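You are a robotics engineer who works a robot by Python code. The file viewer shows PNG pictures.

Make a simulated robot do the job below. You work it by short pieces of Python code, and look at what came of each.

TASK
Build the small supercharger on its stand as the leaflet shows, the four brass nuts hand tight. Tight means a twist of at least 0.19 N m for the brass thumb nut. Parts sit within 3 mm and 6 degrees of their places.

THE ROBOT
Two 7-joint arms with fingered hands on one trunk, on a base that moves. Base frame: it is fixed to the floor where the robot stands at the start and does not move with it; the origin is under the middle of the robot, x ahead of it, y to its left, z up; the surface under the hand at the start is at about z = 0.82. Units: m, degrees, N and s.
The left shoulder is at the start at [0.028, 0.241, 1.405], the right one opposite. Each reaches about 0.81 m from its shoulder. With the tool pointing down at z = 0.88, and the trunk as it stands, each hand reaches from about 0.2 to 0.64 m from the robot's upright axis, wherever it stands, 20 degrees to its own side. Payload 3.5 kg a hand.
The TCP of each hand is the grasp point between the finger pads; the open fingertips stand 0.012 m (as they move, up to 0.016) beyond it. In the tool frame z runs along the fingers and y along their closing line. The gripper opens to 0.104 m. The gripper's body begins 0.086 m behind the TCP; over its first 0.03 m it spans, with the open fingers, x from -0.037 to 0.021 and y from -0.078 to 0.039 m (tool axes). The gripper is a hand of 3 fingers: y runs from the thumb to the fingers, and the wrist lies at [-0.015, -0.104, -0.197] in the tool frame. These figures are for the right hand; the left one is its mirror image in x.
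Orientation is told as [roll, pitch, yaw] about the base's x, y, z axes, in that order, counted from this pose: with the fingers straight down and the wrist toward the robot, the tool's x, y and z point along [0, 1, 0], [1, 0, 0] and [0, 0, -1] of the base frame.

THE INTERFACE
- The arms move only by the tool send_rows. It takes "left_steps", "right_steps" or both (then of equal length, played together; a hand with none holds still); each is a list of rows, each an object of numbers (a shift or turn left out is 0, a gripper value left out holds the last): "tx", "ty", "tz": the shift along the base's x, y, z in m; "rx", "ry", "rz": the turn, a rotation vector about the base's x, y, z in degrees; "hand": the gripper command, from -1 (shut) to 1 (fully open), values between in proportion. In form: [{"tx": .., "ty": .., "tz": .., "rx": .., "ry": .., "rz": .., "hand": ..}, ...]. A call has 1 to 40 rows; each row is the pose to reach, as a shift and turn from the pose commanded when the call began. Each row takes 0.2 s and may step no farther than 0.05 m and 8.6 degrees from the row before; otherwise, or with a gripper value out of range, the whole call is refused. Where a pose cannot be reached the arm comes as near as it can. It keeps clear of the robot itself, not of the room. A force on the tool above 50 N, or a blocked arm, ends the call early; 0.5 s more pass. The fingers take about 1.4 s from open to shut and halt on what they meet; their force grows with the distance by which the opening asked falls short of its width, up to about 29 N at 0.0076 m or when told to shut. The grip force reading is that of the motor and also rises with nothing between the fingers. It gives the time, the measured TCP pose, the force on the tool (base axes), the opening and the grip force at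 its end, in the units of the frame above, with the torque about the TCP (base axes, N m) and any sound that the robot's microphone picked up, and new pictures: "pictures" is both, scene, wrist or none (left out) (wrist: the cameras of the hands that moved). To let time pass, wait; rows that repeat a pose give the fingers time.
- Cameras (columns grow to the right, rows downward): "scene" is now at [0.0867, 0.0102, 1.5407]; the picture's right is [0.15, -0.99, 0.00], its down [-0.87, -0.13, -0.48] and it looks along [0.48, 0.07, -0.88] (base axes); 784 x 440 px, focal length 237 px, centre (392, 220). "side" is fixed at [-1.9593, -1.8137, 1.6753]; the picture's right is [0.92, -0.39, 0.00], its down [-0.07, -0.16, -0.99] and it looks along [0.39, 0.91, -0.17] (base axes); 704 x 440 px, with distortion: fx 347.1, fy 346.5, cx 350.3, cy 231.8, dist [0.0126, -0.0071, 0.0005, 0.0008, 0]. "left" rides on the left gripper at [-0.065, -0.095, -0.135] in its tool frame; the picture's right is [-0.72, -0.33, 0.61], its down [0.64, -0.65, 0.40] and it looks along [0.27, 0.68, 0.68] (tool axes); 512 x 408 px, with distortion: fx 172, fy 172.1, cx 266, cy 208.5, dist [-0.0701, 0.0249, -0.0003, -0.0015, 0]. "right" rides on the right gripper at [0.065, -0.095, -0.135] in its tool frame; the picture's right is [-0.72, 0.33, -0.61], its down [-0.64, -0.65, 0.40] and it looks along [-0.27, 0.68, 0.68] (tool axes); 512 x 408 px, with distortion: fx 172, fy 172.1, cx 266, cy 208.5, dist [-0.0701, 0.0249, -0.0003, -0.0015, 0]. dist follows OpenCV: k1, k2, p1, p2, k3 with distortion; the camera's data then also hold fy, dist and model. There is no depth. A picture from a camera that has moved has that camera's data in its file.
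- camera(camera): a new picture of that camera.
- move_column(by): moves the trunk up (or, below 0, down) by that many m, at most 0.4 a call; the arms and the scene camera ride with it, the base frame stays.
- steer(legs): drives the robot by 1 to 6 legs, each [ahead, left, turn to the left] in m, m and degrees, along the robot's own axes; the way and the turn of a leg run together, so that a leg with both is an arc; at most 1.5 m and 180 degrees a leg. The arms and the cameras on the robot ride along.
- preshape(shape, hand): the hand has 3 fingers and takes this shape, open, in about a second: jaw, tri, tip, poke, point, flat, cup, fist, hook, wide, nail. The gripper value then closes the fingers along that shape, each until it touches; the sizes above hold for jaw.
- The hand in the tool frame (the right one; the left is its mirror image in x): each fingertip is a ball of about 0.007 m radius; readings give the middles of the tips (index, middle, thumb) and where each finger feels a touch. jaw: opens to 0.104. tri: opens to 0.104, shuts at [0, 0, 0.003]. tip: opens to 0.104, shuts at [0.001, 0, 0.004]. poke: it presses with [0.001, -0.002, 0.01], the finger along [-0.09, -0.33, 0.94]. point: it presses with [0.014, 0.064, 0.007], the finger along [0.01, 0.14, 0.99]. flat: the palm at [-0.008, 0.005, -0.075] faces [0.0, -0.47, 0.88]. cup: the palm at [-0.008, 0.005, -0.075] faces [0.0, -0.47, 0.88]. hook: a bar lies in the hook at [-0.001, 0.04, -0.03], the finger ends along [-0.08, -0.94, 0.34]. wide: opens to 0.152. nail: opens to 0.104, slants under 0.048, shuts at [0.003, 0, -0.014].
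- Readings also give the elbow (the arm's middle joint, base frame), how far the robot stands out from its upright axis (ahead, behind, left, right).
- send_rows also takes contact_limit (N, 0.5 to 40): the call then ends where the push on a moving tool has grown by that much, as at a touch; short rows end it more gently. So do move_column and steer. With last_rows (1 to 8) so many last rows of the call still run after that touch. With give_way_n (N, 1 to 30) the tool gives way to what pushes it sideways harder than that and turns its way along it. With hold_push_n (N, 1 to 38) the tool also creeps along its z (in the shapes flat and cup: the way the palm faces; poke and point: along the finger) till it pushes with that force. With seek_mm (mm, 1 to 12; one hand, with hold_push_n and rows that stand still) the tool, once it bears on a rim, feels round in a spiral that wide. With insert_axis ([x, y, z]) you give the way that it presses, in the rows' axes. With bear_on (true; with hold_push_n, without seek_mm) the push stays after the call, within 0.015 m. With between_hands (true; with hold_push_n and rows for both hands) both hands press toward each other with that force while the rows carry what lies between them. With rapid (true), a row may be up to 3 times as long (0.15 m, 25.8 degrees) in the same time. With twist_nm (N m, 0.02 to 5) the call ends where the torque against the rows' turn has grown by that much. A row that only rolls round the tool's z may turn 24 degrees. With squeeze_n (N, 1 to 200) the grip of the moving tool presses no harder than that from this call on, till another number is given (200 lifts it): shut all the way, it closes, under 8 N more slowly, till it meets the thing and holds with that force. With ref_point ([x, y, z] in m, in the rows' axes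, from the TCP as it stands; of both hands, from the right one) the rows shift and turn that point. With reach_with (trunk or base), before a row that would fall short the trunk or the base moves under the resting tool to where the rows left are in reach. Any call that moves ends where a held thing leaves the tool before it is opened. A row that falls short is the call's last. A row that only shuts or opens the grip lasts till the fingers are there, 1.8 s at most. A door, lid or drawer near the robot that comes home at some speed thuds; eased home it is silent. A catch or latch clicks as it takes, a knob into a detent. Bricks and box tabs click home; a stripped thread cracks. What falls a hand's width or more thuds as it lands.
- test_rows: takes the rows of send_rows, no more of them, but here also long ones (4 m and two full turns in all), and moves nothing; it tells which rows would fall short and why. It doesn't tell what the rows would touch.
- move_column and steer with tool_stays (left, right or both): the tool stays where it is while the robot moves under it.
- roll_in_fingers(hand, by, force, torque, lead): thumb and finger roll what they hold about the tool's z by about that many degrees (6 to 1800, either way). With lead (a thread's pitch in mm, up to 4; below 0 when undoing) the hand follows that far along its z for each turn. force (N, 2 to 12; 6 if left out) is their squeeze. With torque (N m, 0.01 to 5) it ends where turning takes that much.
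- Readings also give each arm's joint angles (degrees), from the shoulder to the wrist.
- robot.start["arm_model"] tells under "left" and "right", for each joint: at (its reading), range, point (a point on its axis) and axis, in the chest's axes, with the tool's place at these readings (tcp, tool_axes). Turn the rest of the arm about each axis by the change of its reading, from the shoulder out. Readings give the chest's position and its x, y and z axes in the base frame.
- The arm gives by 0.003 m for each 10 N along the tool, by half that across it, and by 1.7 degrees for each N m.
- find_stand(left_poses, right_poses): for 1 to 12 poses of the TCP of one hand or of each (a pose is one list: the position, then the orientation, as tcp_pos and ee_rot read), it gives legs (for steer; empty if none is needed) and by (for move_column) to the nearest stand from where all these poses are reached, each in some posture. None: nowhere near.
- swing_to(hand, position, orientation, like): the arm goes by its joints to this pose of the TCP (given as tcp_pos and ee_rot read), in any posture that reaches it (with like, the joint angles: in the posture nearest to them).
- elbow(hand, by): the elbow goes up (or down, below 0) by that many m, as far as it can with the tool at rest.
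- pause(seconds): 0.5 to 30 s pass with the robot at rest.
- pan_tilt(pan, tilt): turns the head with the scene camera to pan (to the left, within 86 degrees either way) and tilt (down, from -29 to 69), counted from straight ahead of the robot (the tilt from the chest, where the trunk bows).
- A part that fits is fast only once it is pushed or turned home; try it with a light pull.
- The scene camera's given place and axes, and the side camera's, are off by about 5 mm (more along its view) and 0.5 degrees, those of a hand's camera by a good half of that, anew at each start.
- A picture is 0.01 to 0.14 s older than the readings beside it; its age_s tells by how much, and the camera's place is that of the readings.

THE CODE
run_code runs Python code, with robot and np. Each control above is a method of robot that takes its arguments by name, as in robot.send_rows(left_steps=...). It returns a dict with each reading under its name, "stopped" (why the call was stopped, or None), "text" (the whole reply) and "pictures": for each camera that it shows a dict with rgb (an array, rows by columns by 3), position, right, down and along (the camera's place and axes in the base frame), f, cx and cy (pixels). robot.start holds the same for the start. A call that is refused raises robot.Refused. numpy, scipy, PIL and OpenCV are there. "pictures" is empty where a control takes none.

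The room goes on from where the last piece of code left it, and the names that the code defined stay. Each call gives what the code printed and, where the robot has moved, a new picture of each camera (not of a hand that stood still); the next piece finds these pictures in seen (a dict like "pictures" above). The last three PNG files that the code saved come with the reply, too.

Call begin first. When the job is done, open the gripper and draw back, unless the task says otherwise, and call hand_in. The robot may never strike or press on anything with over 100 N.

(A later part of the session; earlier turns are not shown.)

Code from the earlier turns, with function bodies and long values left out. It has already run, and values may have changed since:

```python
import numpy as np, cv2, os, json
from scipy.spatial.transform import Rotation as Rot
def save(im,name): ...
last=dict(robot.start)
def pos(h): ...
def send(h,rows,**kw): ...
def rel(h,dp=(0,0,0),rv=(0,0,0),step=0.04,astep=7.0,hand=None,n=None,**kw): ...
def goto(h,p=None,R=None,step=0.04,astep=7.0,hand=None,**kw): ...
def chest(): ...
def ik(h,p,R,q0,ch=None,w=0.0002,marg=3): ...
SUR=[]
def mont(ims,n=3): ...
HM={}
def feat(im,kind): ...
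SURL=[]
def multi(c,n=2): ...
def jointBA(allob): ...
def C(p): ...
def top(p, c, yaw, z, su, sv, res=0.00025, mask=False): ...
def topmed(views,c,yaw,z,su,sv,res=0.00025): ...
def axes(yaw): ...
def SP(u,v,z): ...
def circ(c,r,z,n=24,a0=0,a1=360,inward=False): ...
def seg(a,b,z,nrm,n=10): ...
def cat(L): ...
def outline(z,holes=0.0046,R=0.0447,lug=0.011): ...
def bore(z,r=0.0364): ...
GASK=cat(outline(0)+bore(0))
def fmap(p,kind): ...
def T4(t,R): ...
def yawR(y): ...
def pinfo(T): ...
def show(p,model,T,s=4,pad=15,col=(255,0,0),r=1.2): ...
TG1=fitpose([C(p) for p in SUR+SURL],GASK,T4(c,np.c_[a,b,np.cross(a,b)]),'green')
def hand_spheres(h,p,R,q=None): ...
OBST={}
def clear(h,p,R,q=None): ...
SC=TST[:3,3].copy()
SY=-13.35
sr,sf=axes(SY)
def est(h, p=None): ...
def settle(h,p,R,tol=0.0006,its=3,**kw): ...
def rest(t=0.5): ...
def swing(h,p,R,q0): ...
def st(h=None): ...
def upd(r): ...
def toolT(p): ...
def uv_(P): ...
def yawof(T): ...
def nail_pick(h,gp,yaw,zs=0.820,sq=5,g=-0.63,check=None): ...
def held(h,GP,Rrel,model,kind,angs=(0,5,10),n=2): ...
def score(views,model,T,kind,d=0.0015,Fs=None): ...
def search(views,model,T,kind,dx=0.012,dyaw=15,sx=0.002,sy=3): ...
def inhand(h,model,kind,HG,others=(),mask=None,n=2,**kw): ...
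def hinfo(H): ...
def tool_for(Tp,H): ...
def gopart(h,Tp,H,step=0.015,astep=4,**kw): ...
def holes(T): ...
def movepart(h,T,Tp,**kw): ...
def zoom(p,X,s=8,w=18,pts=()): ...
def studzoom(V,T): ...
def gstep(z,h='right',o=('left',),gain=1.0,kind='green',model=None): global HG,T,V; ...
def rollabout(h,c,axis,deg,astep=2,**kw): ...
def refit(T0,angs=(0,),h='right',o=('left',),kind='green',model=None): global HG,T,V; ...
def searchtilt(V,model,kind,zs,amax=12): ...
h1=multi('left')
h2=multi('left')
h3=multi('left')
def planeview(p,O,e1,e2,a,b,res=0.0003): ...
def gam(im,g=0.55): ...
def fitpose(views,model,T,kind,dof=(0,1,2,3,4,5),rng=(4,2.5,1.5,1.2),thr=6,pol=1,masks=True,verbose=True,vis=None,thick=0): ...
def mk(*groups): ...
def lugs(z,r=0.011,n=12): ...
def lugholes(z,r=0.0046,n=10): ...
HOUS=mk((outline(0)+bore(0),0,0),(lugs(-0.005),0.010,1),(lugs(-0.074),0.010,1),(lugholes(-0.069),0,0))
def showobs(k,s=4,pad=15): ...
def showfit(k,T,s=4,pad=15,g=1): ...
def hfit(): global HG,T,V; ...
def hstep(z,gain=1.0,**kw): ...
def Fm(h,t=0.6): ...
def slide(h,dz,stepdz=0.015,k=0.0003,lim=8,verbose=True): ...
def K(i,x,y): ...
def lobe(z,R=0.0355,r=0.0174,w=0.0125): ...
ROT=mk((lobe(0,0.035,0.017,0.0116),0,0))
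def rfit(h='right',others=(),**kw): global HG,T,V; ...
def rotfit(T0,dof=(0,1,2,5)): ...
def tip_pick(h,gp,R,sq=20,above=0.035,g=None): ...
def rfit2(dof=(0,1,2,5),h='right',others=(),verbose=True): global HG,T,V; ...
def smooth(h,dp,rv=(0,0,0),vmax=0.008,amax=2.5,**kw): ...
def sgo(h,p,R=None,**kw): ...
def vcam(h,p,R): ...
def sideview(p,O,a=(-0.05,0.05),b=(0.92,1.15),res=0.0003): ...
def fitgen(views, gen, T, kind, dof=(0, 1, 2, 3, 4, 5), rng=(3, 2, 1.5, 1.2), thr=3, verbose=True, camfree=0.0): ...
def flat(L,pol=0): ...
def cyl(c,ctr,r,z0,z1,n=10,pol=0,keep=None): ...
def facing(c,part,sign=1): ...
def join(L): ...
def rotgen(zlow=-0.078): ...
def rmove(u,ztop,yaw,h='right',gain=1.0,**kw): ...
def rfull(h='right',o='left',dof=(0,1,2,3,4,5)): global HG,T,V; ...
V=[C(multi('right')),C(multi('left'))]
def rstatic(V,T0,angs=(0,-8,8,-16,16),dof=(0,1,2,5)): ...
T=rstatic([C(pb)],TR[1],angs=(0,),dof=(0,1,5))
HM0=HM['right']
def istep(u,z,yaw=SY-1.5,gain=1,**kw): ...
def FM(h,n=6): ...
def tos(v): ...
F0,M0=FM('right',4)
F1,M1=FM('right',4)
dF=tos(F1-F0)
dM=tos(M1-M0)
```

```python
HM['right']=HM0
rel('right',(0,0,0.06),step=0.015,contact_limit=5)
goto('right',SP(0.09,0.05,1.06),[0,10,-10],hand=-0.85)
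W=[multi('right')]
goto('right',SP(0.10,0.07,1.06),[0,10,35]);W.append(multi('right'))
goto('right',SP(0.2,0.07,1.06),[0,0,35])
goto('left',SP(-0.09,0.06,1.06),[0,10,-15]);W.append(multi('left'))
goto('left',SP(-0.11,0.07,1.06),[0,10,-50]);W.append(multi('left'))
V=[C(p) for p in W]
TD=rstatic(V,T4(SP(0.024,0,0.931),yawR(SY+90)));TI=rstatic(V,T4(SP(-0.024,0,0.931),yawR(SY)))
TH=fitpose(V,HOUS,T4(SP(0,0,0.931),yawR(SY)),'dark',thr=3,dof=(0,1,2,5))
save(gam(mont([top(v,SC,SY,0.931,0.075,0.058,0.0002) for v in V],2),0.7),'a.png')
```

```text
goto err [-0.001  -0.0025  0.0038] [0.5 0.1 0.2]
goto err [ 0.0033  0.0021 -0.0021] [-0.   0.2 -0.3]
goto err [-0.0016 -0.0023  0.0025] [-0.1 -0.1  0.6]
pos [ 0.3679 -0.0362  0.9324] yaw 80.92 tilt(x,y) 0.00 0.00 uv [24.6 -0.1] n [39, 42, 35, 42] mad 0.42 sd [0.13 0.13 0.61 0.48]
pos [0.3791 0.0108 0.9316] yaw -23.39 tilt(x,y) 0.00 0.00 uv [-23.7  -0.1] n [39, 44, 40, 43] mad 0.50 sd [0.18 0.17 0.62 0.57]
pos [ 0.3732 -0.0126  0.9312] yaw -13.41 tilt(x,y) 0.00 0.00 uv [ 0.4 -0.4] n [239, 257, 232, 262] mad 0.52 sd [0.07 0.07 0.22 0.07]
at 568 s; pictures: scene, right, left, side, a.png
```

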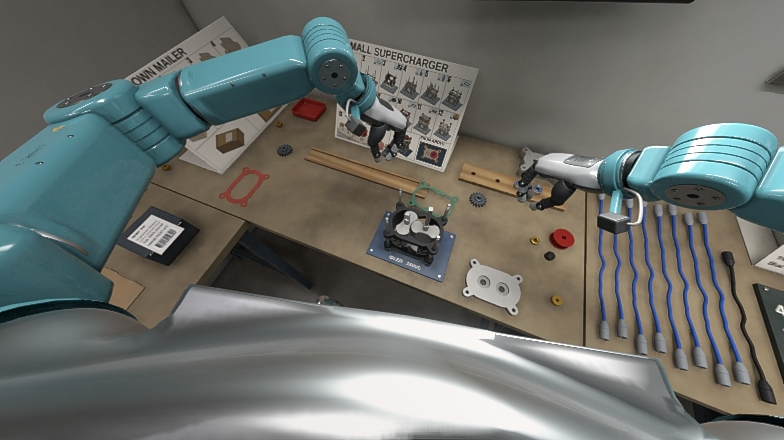

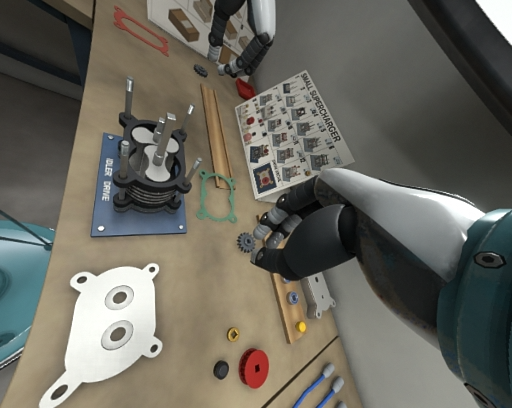

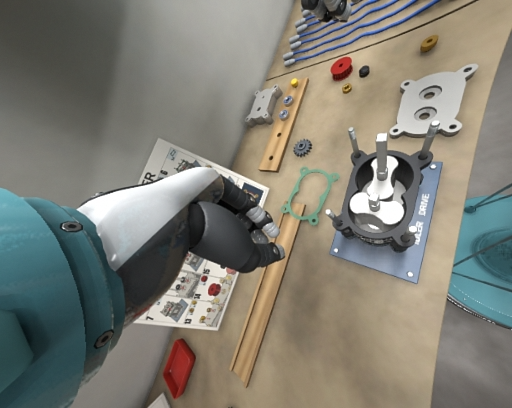

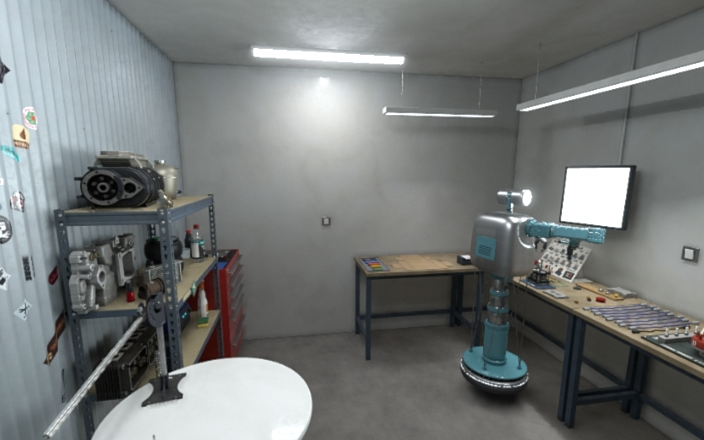

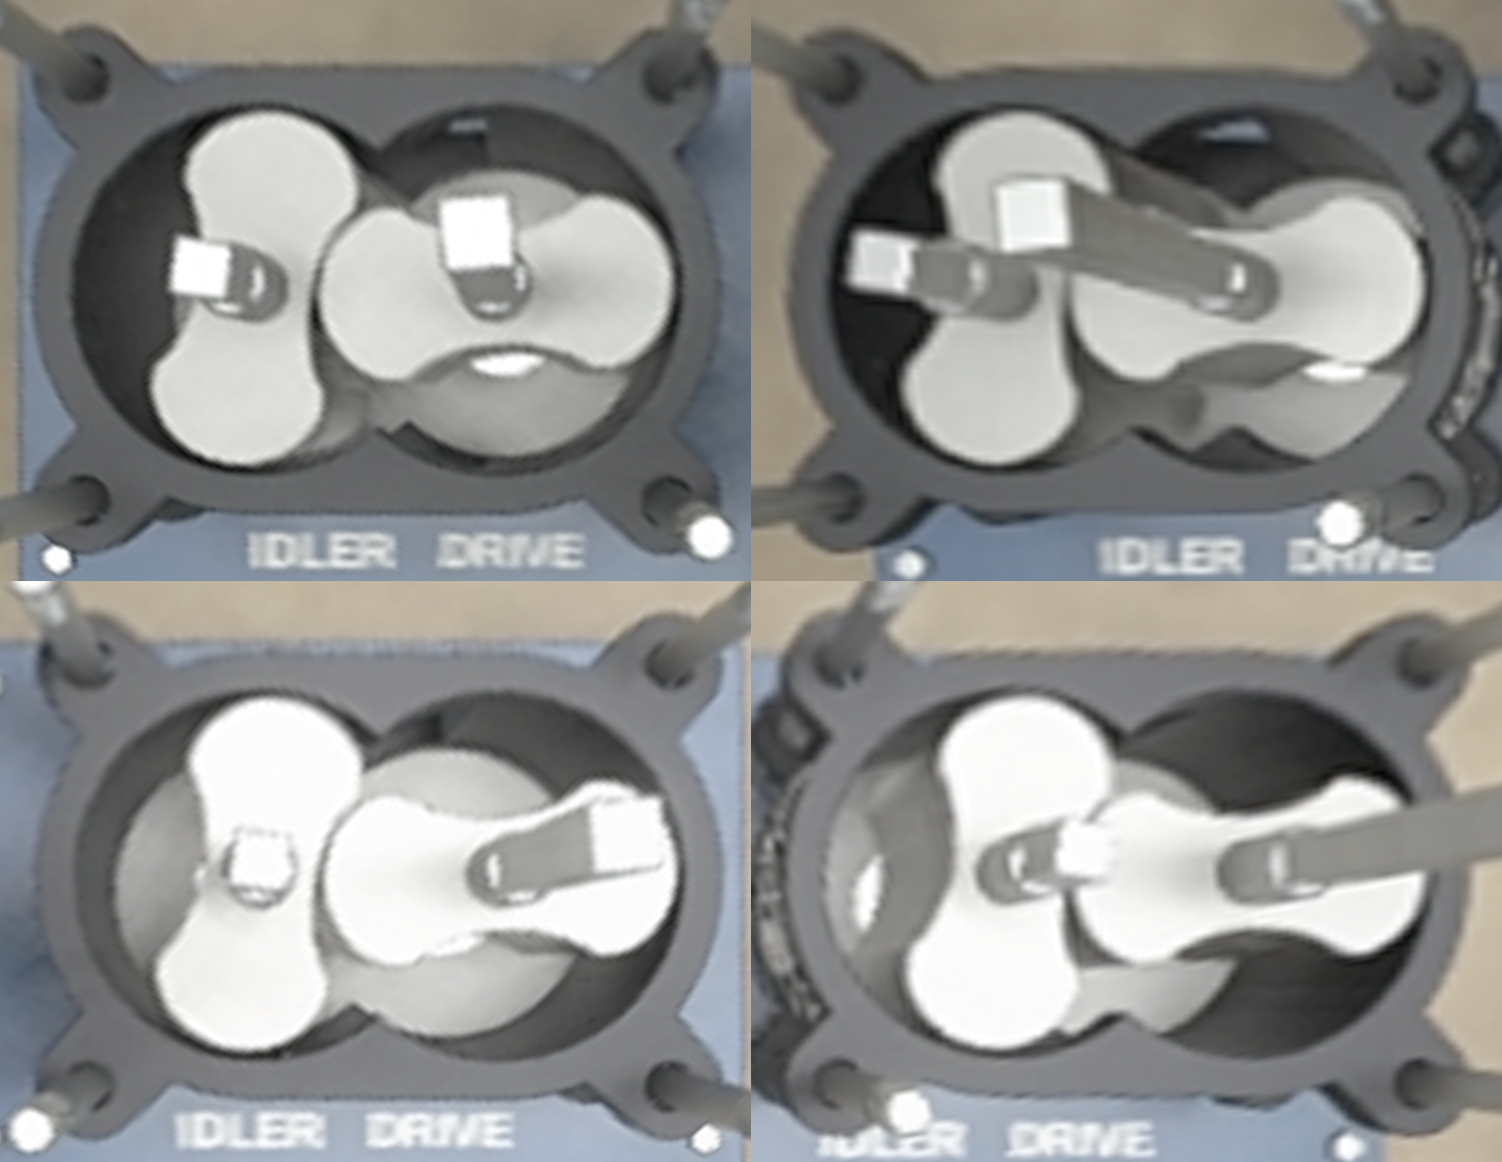

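```python
goto('left',[0.46,0.19,1.0],[0,0,-65])
upd(robot.preshape(shape='tip',hand='right'));send('right',[{'hand':-0.5}])
def rotors(views=('right','left')):
    global TD,TI,V
    V=[C(multi(h)) for h in views]
    TD=rstatic(V,T4(SP(0.0243,0,0.9315),TD[:3,:3]),angs=(0,-6,6),dof=(0,1,5));TI=rstatic(V,T4(SP(-0.0237,0,0.9315),TI[:3,:3]),angs=(0,-6,6),dof=(0,1,5))
    print('drive',round(yawof(TD)-SY-90,1),'idler',round(yawof(TI)-SY,1))
goto('right',SP(-0.0237,0.0,1.06),[0,0,yawof(TI)])
pa=tip_pick('right',SP(-0.0237,0,0.968),[0,0,yawof(TI)],sq=5,above=0.03)
rotors()
smooth('right',(0,0,0),(0,0,SY-yawof(TI)));rotors()
save(mont([show(v,ROT,TI,s=5,pad=50) for v in V],2),'a.png')
```

```text
goto err [0.003  0.0019 0.001 ] [ 0.2  0.1 -0.5]
settle [-0.0008 -0.0004 -0.0017]
right [0.3793, 0.0096, 0.9688] [0.0, 0.0, -23.4] F [-0.8, 0.0, 1.8] Fm [0.02, 0.03, 0.4] M [-0.02, -0.01, 0.02] w 0.0024 g 4.7 touch [[0.0013, 0.0054, 0.0044], None, [0.0004, -0.005, 0.0036]] q [86, 1, -111, 107, 50, -98, 135] stop None
[[0.0007, 0.01, 0.005], [-0.0093, -0.0033, -0.0518], [0.0, -0.0098, 0.003]]
pos [ 0.3675 -0.0355  0.9315] yaw 76.28 tilt(x,y) 0.00 0.00 uv [24.  -0.7] n [0, 38] mad 0.34 sd [0.23 0.48 1.19]
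pos [0.3786 0.0108 0.9315] yaw -22.50 tilt(x,y) 0.00 0.00 uv [-23.6  -0.6] n [24, 32] mad 0.37 sd [0.31 0.24 0.79]
drive -0.4 idler -9.1
pos [ 0.3674 -0.0342  0.9315] yaw 76.93 tilt(x,y) 0.00 0.00 uv [22.8 -1.1] n [0, 37] mad 0.48 sd [0.31 0.92 1.24]
pos [0.3791 0.0103 0.9315] yaw -21.33 tilt(x,y) 0.00 0.00 uv [-23.3  -0. ] n [20, 33] mad 0.46 sd [0.36 0.3  1.16]
drive 0.3 idler -8.0
at 584 s; pictures: scene, right, left, side, a.png
```

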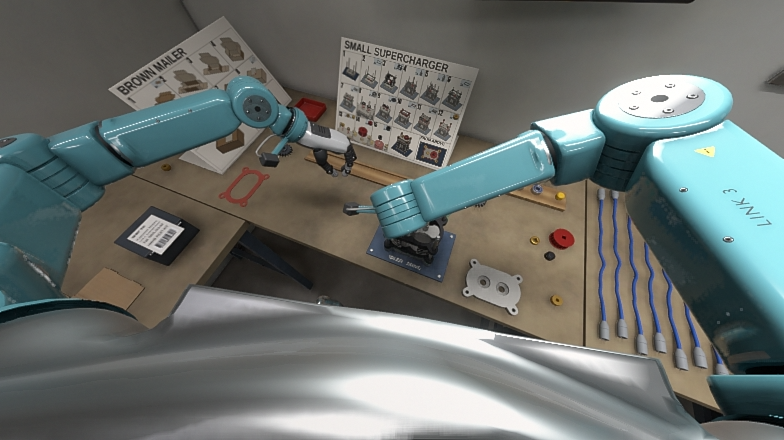

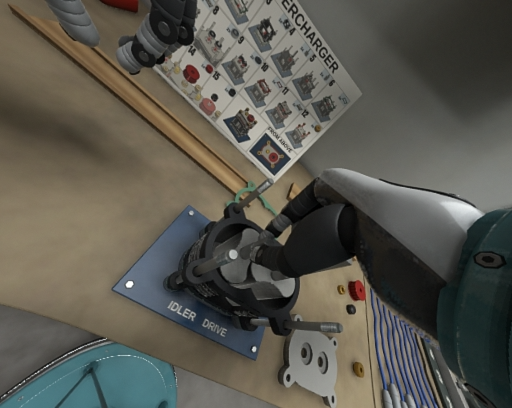

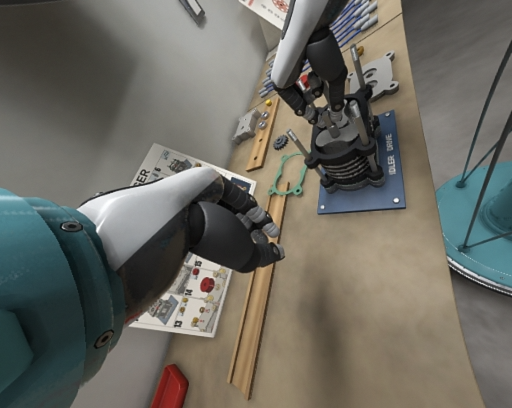

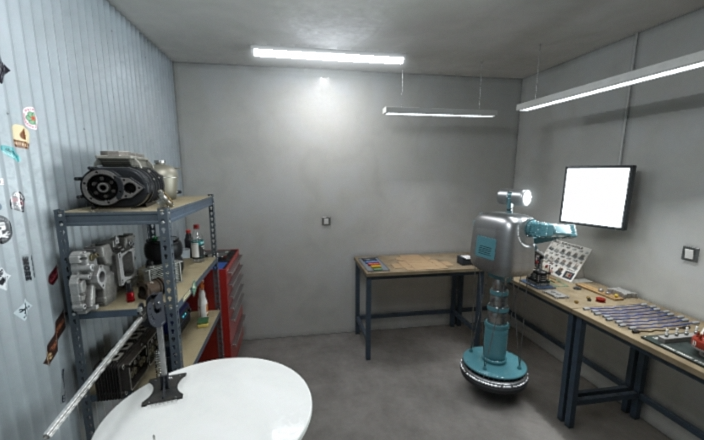

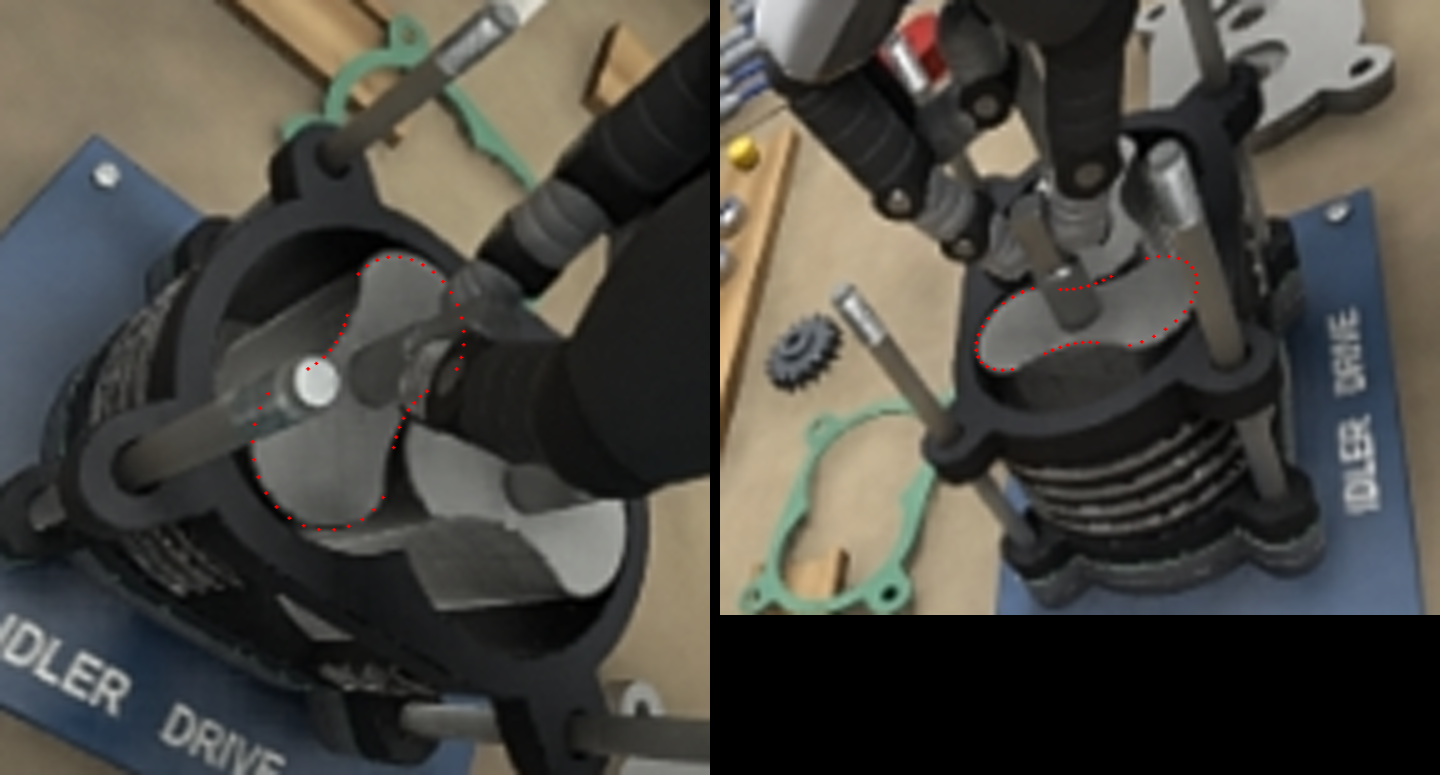

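```python
for i in range(6):
    e=SY-yawof(TI)
    if e<1.2:break
    smooth('right',(0,0,0),(0,0,min(6,e+1)));rotors();print(last['right_ee_rot'],last['right_fingertips'],last['right_moment'])
send('right',[{'hand':-0.5}]*2);rel('right',(0,0,0.075),step=0.015,contact_limit=5)
goto('right',SP(0.09,0.05,1.06),[0,10,-10],hand=-0.85);rotors()
```

```text
pos [ 0.3667 -0.0323  0.9315] yaw 73.25 tilt(x,y) 0.00 0.00 uv [21.  -2.2] n [6, 28] mad 0.35 sd [0.19 0.59 0.67]
pos [0.3782 0.0115 0.9315] yaw -15.63 tilt(x,y) 0.00 0.00 uv [-24.2  -1.2] n [24, 34] mad 0.52 sd [0.46 0.37 1.26]
drive -3.4 idler -2.3
[-0.4, 0.3, -8.6] [[0.0004, 0.0085, 0.0035], [-0.0086, -0.0021, -0.0573], [0.0006, -0.0108, 0.0029]] [0.0, 0.0, -0.02]
pos [ 0.3676 -0.0364  0.9315] yaw 76.30 tilt(x,y) 0.00 0.00 uv [24.8 -0.4] n [4, 32] mad 0.23 sd [0.13 0.32 0.4 ]
pos [0.3776 0.0108 0.9315] yaw -11.67 tilt(x,y) 0.00 0.00 uv [-23.4  -1.6] n [24, 31] mad 0.42 sd [0.33 0.24 1.06]
drive -0.3 idler 1.7
[-0.3, 0.3, -5.0] [[0.0004, 0.0085, 0.0035], [-0.0086, -0.0021, -0.0573], [0.0006, -0.0108, 0.0029]] [0.01, 0.0, -0.03]
goto err [-0.004   0.0014  0.0008] [-0.3 -0.   0.1]
pos [ 0.3686 -0.0353  0.9315] yaw 79.66 tilt(x,y) 0.00 0.00 uv [23.5  0.3] n [42, 35] mad 0.30 sd [0.12 0.15 0.48]
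pos [0.3793 0.0122 0.9315] yaw -12.65 tilt(x,y) 0.00 0.00 uv [-25.2  -0.2] n [34, 37] mad 0.45 sd [0.2  0.21 0.7 ]
drive 3.0 idler 0.7
at 592 s; pictures: scene, right, side
```

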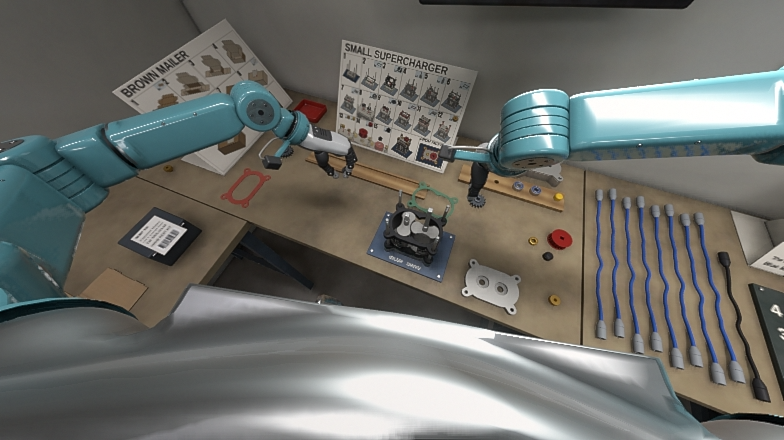

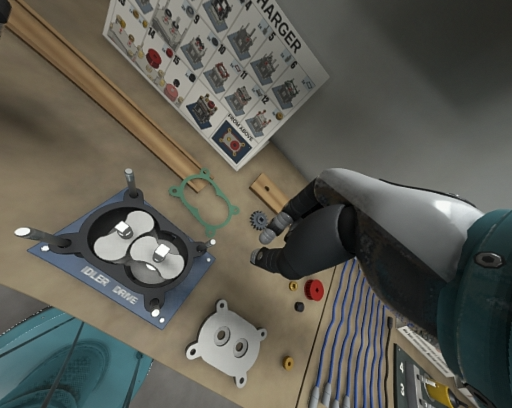

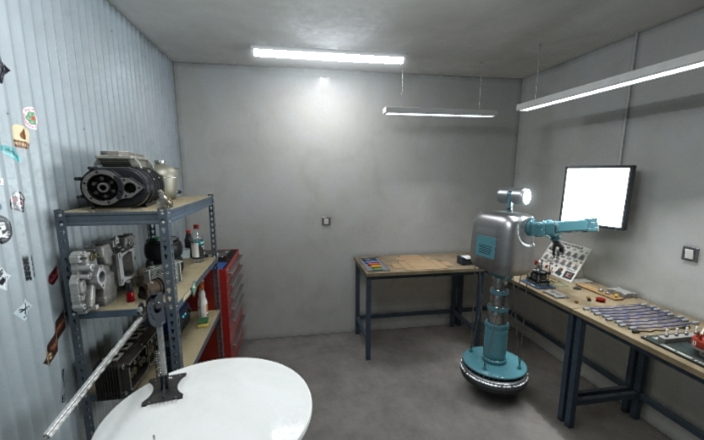

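```python
send('right',[{'hand':-0.5}])
pa=tip_pick('right',SP(0.0243,0,1.016),[0,0,yawof(TD)-90],sq=5,above=0.035);rotors()
for i in range(5):
    e=SY+90-yawof(TD)
    if abs(e)<1.2:break
    smooth('right',(0,0,0),(0,0,np.sign(e)*(6 if i==0 else 2.5)));rotors()
send('right',[{'hand':-0.5}]*2);rel('right',(0,0,0.045),step=0.015,contact_limit=5)
goto('right',SP(0.09,0.05,1.06),[0,10,-10],hand=-0.85);rotors()
# the second gasket
TG1=fitpose([V[0],C(W[2]),C(W[3]),C(W[1])],GASK,TG1,'green',thick=0.0015)
for a in(-0.02,0,0.02):print(a,[(TG1[:3,3]+TG1[:3,:3]@[a,b,0]).round(4) for b in(-0.052,0.052)])
```

```text
goto err [ 0.0032 -0.0024 -0.0002] [-0.2  0.3 -0.1]
settle [ 0.0002 -0.0005 -0.0005]
right [0.3685, -0.0368, 1.0144] [0.1, 0.3, -10.6] F [0.0, -0.1, 1.1] Fm [-0.16, 0.03, 0.29] M [0.04, 0.03, 0.0] w 0.0056 g 4.8 touch [[0.0011, 0.0057, 0.0037], None, [0.0003, -0.0035, 0.0032]] q [95, 14, -112, 125, 48, -94, 128] stop None
[[0.0006, 0.011, 0.0037], [-0.0078, -0.0029, -0.0523], [-0.0002, -0.0099, 0.0031]]
pos [ 0.3687 -0.0361  0.9315] yaw 80.41 tilt(x,y) 0.00 0.00 uv [24.3  0.6] n [38, 35] mad 0.48 sd [0.23 0.26 1.01]
pos [0.3789 0.0104 0.9315] yaw -13.08 tilt(x,y) 0.00 0.00 uv [-23.3  -0.2] n [42, 32] mad 0.33 sd [0.19 0.13 0.51]
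drive 3.8 idler 0.3
pos [ 0.3681 -0.0369  0.9315] yaw 75.44 tilt(x,y) 0.00 0.00 uv [25.2  0.2] n [33, 37] mad 0.39 sd [0.23 0.26 1.  ]
pos [0.3792 0.0107 0.9315] yaw -9.71 tilt(x,y) 0.00 0.00 uv [-23.7  -0. ] n [41, 33] mad 0.38 sd [0.18 0.16 0.61]
drive -1.2 idler 3.6
pos [ 0.3689 -0.0357  0.9315] yaw 78.66 tilt(x,y) 0.00 0.00 uv [23.9  0.8] n [40, 33] mad 0.38 sd [0.18 0.27 0.71]
pos [0.3781 0.011  0.9315] yaw -14.10 tilt(x,y) 0.00 0.00 uv [-23.7  -1.1] n [41, 32] mad 0.30 sd [0.16 0.11 0.46]
drive 2.0 idler -0.7
pos [ 0.3685 -0.0356  0.9315] yaw 75.29 tilt(x,y) 0.00 0.00 uv [23.8  0.3] n [34, 35] mad 0.43 sd [0.2  0.28 0.9 ]
pos [0.3788 0.0109 0.9315] yaw -13.97 tilt(x,y) 0.00 0.00 uv [-23.8  -0.4] n [41, 33] mad 0.38 sd [0.22 0.15 0.62]
drive -1.4 idler -0.6
pos [ 0.3693 -0.0358  0.9315] yaw 77.85 tilt(x,y) 0.00 0.00 uv [23.9  1.1] n [39, 33] mad 0.48 sd [0.24 0.3  0.93]
pos [0.3795 0.0103 0.9315] yaw -12.99 tilt(x,y) 0.00 0.00 uv [-23.4   0.4] n [41, 33] mad 0.35 sd [0.16 0.13 0.61]
drive 1.2 idler 0.4
pos [ 0.3685 -0.0357  0.9315] yaw 78.18 tilt(x,y) 0.00 0.00 uv [24.   0.3] n [41, 33] mad 0.33 sd [0.15 0.17 0.51]
pos [0.3787 0.0112 0.9315] yaw -12.93 tilt(x,y) 0.00 0.00 uv [-24.   -0.6] n [40, 36] mad 0.42 sd [0.2  0.19 0.73]
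drive 1.5 idler 0.4
pos [ 0.5215 -0.0612  0.8274] yaw -20.73 tilt(x,y) -2.41 -3.42 uv [ 13.4 155.1] n [190, 195, 193, 173] mad 0.27 sd [0.12 0.08 0.25 0.2  0.19 0.1 ]
-0.02 [array([ 0.4799, -0.0242,  0.8278]), array([ 0.5772, -0.061 ,  0.8298])]
0 [array([ 0.4729, -0.0428,  0.8264]), array([ 0.5702, -0.0796,  0.8283])]
0.02 [array([ 0.4659, -0.0615,  0.825 ]), array([ 0.5631, -0.0983,  0.8269])]
at 611 s; pictures: scene, right, side
```

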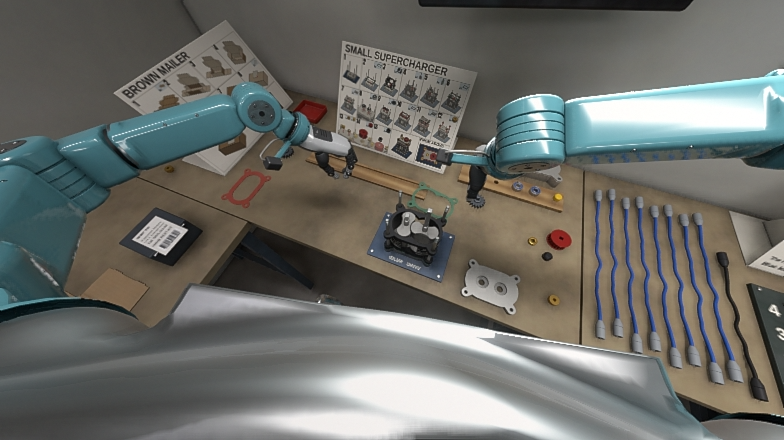

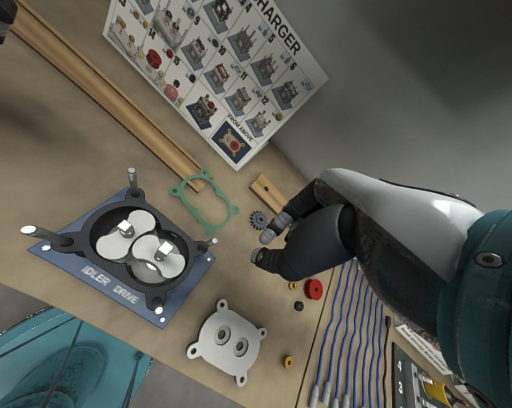

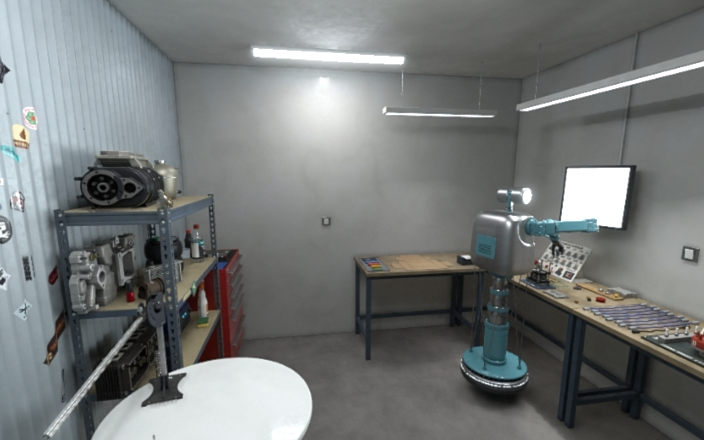

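```python
VS=[p for p in SUR+SURL+W+[h1,h2,h3]]
ims=[topmed(VS,SP(-0.02,0.175,0),SY,z,0.09,0.06,0.0003) for z in(0.822,0.826,0.830)]
save(mont(ims,3),'a.png')
OBST['drive']=np.array([SP(0.024,0,z) for z in np.arange(0.93,1.027,0.005)])
c,Cx=chest()
for dz in(0,-0.08,-0.12):
    ch=(c+[-dz*0.15,0,dz],Cx)
    for h,p,y in(('right',SP(-0.085,0.187,0.83),SY+90),('left',SP(-0.15,0.187,0.835),SY),('left',SP(-0.17,0.187,0.835),SY)):
        q,e=ik(h,p,[0,0,y],[40,30,-50,80,50,-60,0],ch);print(dz,h,round(e,4),q.round(0),clear(h,p,[0,0,y],None) if dz==0 else '')
```

```text
0 right 0.0293 [ 62. -10. -78.  11. 107. -42. -78.] {'studs': (0.046, 13), 'leaf': (0.084, 1), 'drive': (0.065, 13)}
0 left 0.0 [ 45.   8. -50.  53.  20. -46.  26.] {'studs': (0.027, 9), 'leaf': (0.061, 2), 'drive': (0.114, 9)}
0 left 0.0 [ 45.  10. -50.  52.  23. -45.  24.] {'studs': (0.04, 9), 'leaf': (0.061, 2), 'drive': (0.131, 9)}
-0.08 right 0.0 [ 63.  -7. -49.  26.  71. -58. -63.] 
-0.08 left 0.0 [ 45.  14. -49.  74.  21. -63.  30.] 
-0.08 left 0.0 [ 45.  16. -48.  74.  23. -62.  28.] 
-0.12 right 0.0 [ 62.  -0. -54.  44.  71. -62. -50.] 
-0.12 left 0.0 [ 47.  17. -49.  81.  24. -69.  32.] 
-0.12 left 0.0 [ 47.  18. -47.  81.  25. -69.  29.]
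at 611 s; pictures: a.png
```

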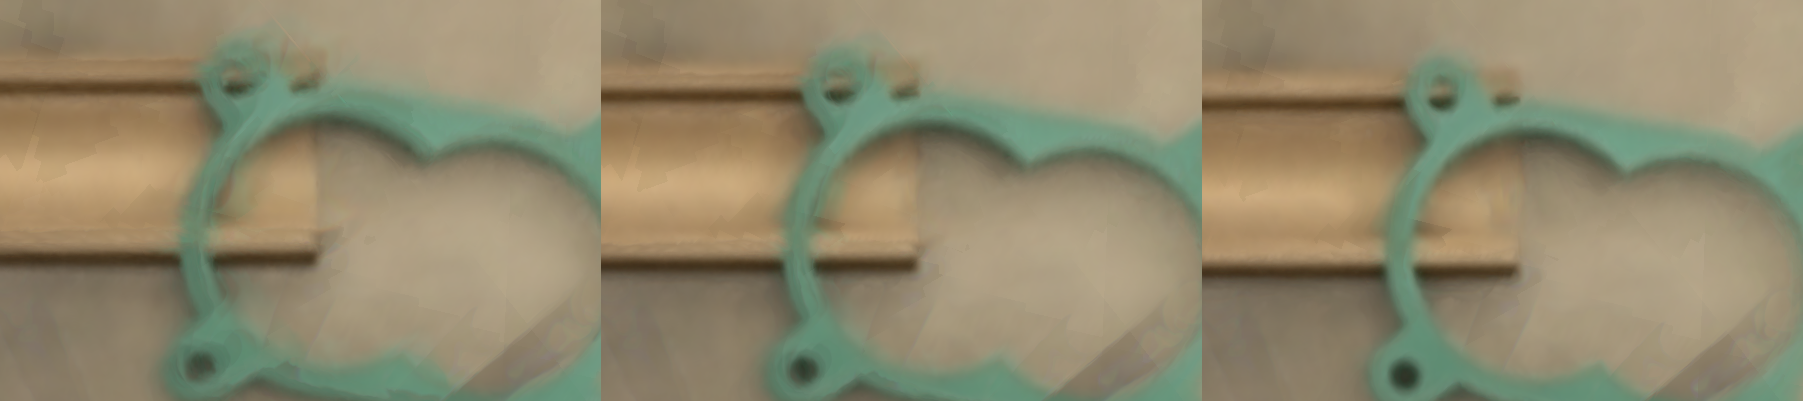

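```python
import inspect
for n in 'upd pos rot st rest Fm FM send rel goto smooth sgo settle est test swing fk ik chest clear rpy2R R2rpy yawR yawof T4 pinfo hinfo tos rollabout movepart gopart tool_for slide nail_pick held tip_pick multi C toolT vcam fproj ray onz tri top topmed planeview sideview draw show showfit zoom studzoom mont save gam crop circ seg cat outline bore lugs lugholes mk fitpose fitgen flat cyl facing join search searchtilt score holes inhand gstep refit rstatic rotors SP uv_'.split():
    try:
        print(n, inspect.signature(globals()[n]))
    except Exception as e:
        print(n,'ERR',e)
print(OBST)
print(last.keys())
p=multi('scene'); save('a.png',p['rgb']) if False else None
print(st('right'),st('left'))
```

```text
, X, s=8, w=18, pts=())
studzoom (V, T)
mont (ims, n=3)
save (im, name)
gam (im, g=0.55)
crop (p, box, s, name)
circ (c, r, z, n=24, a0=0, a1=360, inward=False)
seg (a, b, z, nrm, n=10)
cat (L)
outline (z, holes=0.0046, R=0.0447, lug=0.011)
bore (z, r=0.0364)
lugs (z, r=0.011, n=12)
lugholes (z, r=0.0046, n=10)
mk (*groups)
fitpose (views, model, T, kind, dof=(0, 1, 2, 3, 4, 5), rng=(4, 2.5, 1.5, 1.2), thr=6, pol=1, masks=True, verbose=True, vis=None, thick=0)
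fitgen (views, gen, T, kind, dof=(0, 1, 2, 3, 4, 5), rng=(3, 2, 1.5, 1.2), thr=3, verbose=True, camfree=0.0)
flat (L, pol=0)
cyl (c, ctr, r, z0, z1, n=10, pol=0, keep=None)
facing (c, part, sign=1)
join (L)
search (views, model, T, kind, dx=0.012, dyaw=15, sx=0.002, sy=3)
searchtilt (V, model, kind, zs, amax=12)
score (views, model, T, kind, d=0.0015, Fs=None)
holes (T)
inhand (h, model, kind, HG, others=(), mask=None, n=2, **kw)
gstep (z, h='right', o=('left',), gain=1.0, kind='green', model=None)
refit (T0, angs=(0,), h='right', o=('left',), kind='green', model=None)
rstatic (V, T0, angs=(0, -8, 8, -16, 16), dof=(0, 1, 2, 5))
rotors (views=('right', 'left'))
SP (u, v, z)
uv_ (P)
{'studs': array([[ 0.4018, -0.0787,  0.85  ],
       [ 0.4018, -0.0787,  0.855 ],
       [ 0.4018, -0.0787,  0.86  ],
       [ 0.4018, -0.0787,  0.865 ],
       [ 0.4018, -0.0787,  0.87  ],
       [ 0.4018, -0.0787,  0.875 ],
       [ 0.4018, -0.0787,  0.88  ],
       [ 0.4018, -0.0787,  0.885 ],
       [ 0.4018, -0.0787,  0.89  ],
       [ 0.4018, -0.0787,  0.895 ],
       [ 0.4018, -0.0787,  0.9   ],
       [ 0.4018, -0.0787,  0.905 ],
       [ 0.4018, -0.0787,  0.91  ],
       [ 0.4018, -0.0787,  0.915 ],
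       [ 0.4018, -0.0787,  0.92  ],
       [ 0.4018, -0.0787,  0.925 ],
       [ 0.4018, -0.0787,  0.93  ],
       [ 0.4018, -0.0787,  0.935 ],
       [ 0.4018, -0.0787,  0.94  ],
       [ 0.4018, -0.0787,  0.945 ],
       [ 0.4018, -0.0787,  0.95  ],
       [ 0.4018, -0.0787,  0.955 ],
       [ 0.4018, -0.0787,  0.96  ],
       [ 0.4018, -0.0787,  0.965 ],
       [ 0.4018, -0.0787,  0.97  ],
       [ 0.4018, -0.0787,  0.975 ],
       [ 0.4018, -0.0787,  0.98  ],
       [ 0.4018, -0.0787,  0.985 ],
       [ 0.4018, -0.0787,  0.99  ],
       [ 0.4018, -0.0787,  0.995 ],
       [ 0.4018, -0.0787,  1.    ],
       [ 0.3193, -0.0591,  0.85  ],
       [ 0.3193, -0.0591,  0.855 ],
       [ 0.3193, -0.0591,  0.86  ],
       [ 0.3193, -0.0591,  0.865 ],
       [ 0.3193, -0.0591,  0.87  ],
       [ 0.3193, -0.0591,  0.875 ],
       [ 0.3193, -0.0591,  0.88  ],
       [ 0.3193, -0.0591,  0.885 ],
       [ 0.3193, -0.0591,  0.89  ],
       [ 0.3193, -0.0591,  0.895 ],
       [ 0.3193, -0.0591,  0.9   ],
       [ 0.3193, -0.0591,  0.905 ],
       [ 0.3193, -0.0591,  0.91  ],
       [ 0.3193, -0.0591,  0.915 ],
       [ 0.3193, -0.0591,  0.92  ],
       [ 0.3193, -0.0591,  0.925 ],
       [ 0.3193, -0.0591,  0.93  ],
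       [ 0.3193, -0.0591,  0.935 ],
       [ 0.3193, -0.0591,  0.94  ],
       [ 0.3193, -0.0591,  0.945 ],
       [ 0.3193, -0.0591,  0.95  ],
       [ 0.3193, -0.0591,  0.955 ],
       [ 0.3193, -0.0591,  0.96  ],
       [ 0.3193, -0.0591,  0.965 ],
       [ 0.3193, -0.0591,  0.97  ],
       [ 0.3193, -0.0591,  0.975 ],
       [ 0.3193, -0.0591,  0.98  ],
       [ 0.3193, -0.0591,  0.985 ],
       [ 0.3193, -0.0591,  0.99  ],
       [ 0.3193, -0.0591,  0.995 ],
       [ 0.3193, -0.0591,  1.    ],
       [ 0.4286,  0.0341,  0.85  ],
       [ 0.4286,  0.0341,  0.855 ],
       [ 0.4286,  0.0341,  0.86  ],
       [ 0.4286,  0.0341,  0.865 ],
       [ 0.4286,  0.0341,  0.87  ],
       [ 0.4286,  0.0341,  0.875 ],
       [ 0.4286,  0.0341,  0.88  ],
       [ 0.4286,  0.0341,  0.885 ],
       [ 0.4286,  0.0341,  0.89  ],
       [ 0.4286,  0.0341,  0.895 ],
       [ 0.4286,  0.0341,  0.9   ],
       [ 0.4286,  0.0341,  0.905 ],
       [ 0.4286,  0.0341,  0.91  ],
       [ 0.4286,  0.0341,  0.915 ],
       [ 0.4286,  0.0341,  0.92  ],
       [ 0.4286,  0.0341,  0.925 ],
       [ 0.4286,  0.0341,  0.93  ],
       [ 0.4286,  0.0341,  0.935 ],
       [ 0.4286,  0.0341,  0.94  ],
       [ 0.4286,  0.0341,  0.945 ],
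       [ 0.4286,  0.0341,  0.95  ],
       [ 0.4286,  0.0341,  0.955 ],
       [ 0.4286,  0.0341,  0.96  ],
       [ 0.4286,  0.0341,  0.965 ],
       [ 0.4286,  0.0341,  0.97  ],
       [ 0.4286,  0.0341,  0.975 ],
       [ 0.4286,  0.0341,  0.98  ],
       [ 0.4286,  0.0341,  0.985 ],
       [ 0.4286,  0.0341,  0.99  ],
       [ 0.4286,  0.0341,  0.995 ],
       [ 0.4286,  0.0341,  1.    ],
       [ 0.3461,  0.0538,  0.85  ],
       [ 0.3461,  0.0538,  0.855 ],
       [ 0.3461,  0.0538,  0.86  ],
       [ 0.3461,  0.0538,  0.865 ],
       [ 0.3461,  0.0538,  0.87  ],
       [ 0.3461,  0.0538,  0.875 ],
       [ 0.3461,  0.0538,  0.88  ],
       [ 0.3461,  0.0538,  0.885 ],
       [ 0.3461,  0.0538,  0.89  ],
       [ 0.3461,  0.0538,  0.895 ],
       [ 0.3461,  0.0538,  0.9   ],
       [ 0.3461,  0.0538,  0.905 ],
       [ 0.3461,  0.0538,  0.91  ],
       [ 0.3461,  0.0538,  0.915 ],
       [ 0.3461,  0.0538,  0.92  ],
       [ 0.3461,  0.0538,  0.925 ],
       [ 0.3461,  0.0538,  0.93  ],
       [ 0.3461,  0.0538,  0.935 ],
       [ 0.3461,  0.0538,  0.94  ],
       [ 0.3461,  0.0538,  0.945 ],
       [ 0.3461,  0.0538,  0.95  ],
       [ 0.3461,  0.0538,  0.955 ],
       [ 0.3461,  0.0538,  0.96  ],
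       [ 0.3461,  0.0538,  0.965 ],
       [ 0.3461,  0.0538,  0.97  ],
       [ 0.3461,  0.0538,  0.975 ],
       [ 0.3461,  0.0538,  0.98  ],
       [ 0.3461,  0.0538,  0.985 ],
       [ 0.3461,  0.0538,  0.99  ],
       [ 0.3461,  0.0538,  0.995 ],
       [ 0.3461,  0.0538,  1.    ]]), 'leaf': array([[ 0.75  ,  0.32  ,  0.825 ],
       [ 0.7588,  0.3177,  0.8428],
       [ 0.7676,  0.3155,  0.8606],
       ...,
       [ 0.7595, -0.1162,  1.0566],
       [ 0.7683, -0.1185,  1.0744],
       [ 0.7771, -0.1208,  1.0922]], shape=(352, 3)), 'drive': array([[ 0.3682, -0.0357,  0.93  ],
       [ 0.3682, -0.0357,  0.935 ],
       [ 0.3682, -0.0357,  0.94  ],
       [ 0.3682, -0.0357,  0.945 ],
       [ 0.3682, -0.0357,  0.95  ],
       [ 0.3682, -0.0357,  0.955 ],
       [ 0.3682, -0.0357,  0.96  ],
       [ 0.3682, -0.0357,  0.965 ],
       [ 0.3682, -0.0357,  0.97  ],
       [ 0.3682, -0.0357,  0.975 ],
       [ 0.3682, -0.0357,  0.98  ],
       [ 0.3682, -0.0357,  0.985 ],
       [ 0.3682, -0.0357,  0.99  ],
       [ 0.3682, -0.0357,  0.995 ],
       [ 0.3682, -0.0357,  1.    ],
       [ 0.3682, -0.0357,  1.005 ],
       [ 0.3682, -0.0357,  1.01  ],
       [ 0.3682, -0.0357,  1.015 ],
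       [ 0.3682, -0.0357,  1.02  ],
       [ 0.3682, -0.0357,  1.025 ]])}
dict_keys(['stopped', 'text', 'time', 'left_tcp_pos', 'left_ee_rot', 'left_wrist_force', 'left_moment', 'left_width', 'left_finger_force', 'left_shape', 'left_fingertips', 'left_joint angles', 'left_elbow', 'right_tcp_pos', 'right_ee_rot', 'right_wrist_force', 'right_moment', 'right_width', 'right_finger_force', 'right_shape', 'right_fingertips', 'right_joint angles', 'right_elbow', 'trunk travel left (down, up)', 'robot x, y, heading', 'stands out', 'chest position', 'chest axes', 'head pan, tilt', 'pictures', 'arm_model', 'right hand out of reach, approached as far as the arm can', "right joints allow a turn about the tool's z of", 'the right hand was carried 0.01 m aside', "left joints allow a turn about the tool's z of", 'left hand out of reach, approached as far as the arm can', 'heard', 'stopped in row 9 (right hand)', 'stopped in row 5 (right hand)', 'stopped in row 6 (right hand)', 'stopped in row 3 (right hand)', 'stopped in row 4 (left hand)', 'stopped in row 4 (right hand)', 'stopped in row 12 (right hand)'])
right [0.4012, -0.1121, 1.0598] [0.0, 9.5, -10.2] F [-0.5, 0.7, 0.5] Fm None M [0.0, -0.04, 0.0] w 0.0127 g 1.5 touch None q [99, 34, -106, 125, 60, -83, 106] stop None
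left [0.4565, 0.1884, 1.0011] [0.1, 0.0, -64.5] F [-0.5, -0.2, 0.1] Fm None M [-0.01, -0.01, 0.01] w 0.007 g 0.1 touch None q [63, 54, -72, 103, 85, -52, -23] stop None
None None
at 611 s; pictures: none, as the robot has not moved
```

```python
ps=multi('scene');pr=multi('right');pl=multi('left');pd=multi('side')
save(cv2.resize(ps['rgb'],None,fx=2,fy=2,interpolation=cv2.INTER_CUBIC),'a.png')
save(cv2.resize(np.hstack([pl['rgb'],pr['rgb']]),None,fx=1.8,fy=1.8,interpolation=cv2.INTER_CUBIC),'b.png')
save(cv2.resize(pd['rgb'],None,fx=2,fy=2,interpolation=cv2.INTER_CUBIC),'c.png')
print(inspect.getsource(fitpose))
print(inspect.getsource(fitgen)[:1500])
```

```text
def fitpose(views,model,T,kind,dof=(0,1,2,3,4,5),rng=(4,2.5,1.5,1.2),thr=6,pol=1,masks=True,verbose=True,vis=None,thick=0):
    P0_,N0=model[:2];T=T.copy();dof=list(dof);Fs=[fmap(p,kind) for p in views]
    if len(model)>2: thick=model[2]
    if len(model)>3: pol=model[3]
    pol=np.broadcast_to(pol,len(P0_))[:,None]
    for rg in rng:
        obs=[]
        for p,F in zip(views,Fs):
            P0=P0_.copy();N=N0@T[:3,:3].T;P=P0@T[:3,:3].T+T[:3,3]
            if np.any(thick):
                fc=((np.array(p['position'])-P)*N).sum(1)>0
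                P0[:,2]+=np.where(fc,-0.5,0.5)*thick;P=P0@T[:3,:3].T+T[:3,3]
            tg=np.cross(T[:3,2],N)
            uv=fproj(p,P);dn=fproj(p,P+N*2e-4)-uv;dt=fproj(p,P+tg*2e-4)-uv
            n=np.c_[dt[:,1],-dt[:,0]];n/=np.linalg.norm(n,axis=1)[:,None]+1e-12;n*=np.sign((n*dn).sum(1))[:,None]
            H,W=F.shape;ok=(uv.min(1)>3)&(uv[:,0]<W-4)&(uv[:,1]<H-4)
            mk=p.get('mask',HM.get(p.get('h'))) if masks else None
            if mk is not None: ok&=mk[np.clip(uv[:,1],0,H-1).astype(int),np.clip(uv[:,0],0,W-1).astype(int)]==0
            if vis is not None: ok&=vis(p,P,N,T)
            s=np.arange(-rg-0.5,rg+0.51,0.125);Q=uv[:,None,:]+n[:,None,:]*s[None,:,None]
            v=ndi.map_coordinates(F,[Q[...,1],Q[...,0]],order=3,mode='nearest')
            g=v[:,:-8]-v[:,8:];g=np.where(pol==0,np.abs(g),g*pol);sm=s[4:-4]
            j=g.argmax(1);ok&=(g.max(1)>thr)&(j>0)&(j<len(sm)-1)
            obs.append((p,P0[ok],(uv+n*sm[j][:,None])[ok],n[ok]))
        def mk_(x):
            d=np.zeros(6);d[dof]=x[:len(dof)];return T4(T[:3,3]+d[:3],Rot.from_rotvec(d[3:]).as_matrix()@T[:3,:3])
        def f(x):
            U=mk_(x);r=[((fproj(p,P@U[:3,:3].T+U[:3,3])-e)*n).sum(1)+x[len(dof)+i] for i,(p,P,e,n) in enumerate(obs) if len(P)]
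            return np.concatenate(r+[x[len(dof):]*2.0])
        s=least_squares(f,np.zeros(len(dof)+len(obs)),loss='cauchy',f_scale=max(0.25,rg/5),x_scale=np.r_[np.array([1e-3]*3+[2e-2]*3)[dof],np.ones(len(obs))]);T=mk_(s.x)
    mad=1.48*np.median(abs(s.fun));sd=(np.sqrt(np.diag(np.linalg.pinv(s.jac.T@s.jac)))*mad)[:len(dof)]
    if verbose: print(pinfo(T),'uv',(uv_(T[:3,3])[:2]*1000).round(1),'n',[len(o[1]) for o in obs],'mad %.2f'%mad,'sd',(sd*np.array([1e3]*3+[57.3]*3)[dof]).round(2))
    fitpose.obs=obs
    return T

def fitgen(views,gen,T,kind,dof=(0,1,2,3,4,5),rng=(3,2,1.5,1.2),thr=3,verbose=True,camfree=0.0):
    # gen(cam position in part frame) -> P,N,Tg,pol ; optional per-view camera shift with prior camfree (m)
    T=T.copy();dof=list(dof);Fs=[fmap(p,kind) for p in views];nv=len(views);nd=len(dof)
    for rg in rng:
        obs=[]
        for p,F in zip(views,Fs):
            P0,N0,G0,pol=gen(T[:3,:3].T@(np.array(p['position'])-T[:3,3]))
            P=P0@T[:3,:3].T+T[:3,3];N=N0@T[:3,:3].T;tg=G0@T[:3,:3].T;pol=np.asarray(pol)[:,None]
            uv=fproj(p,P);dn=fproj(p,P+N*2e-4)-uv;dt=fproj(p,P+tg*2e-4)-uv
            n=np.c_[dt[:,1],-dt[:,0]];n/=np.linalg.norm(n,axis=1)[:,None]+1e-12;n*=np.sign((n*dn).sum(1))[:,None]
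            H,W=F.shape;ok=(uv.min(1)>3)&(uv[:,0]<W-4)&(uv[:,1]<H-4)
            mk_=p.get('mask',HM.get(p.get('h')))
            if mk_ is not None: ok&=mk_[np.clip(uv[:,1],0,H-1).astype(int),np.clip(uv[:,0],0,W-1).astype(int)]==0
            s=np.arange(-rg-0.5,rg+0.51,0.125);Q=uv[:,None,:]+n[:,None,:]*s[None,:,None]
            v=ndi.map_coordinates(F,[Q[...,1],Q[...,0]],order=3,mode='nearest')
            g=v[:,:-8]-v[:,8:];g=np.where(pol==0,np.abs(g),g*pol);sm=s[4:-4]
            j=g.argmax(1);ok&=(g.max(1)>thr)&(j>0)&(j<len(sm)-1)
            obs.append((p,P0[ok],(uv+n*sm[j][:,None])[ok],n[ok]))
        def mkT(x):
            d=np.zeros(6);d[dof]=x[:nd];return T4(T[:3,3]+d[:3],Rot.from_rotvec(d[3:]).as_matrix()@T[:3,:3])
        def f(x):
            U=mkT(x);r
at 611 s; pictures: a.png, b.png, c.png
```

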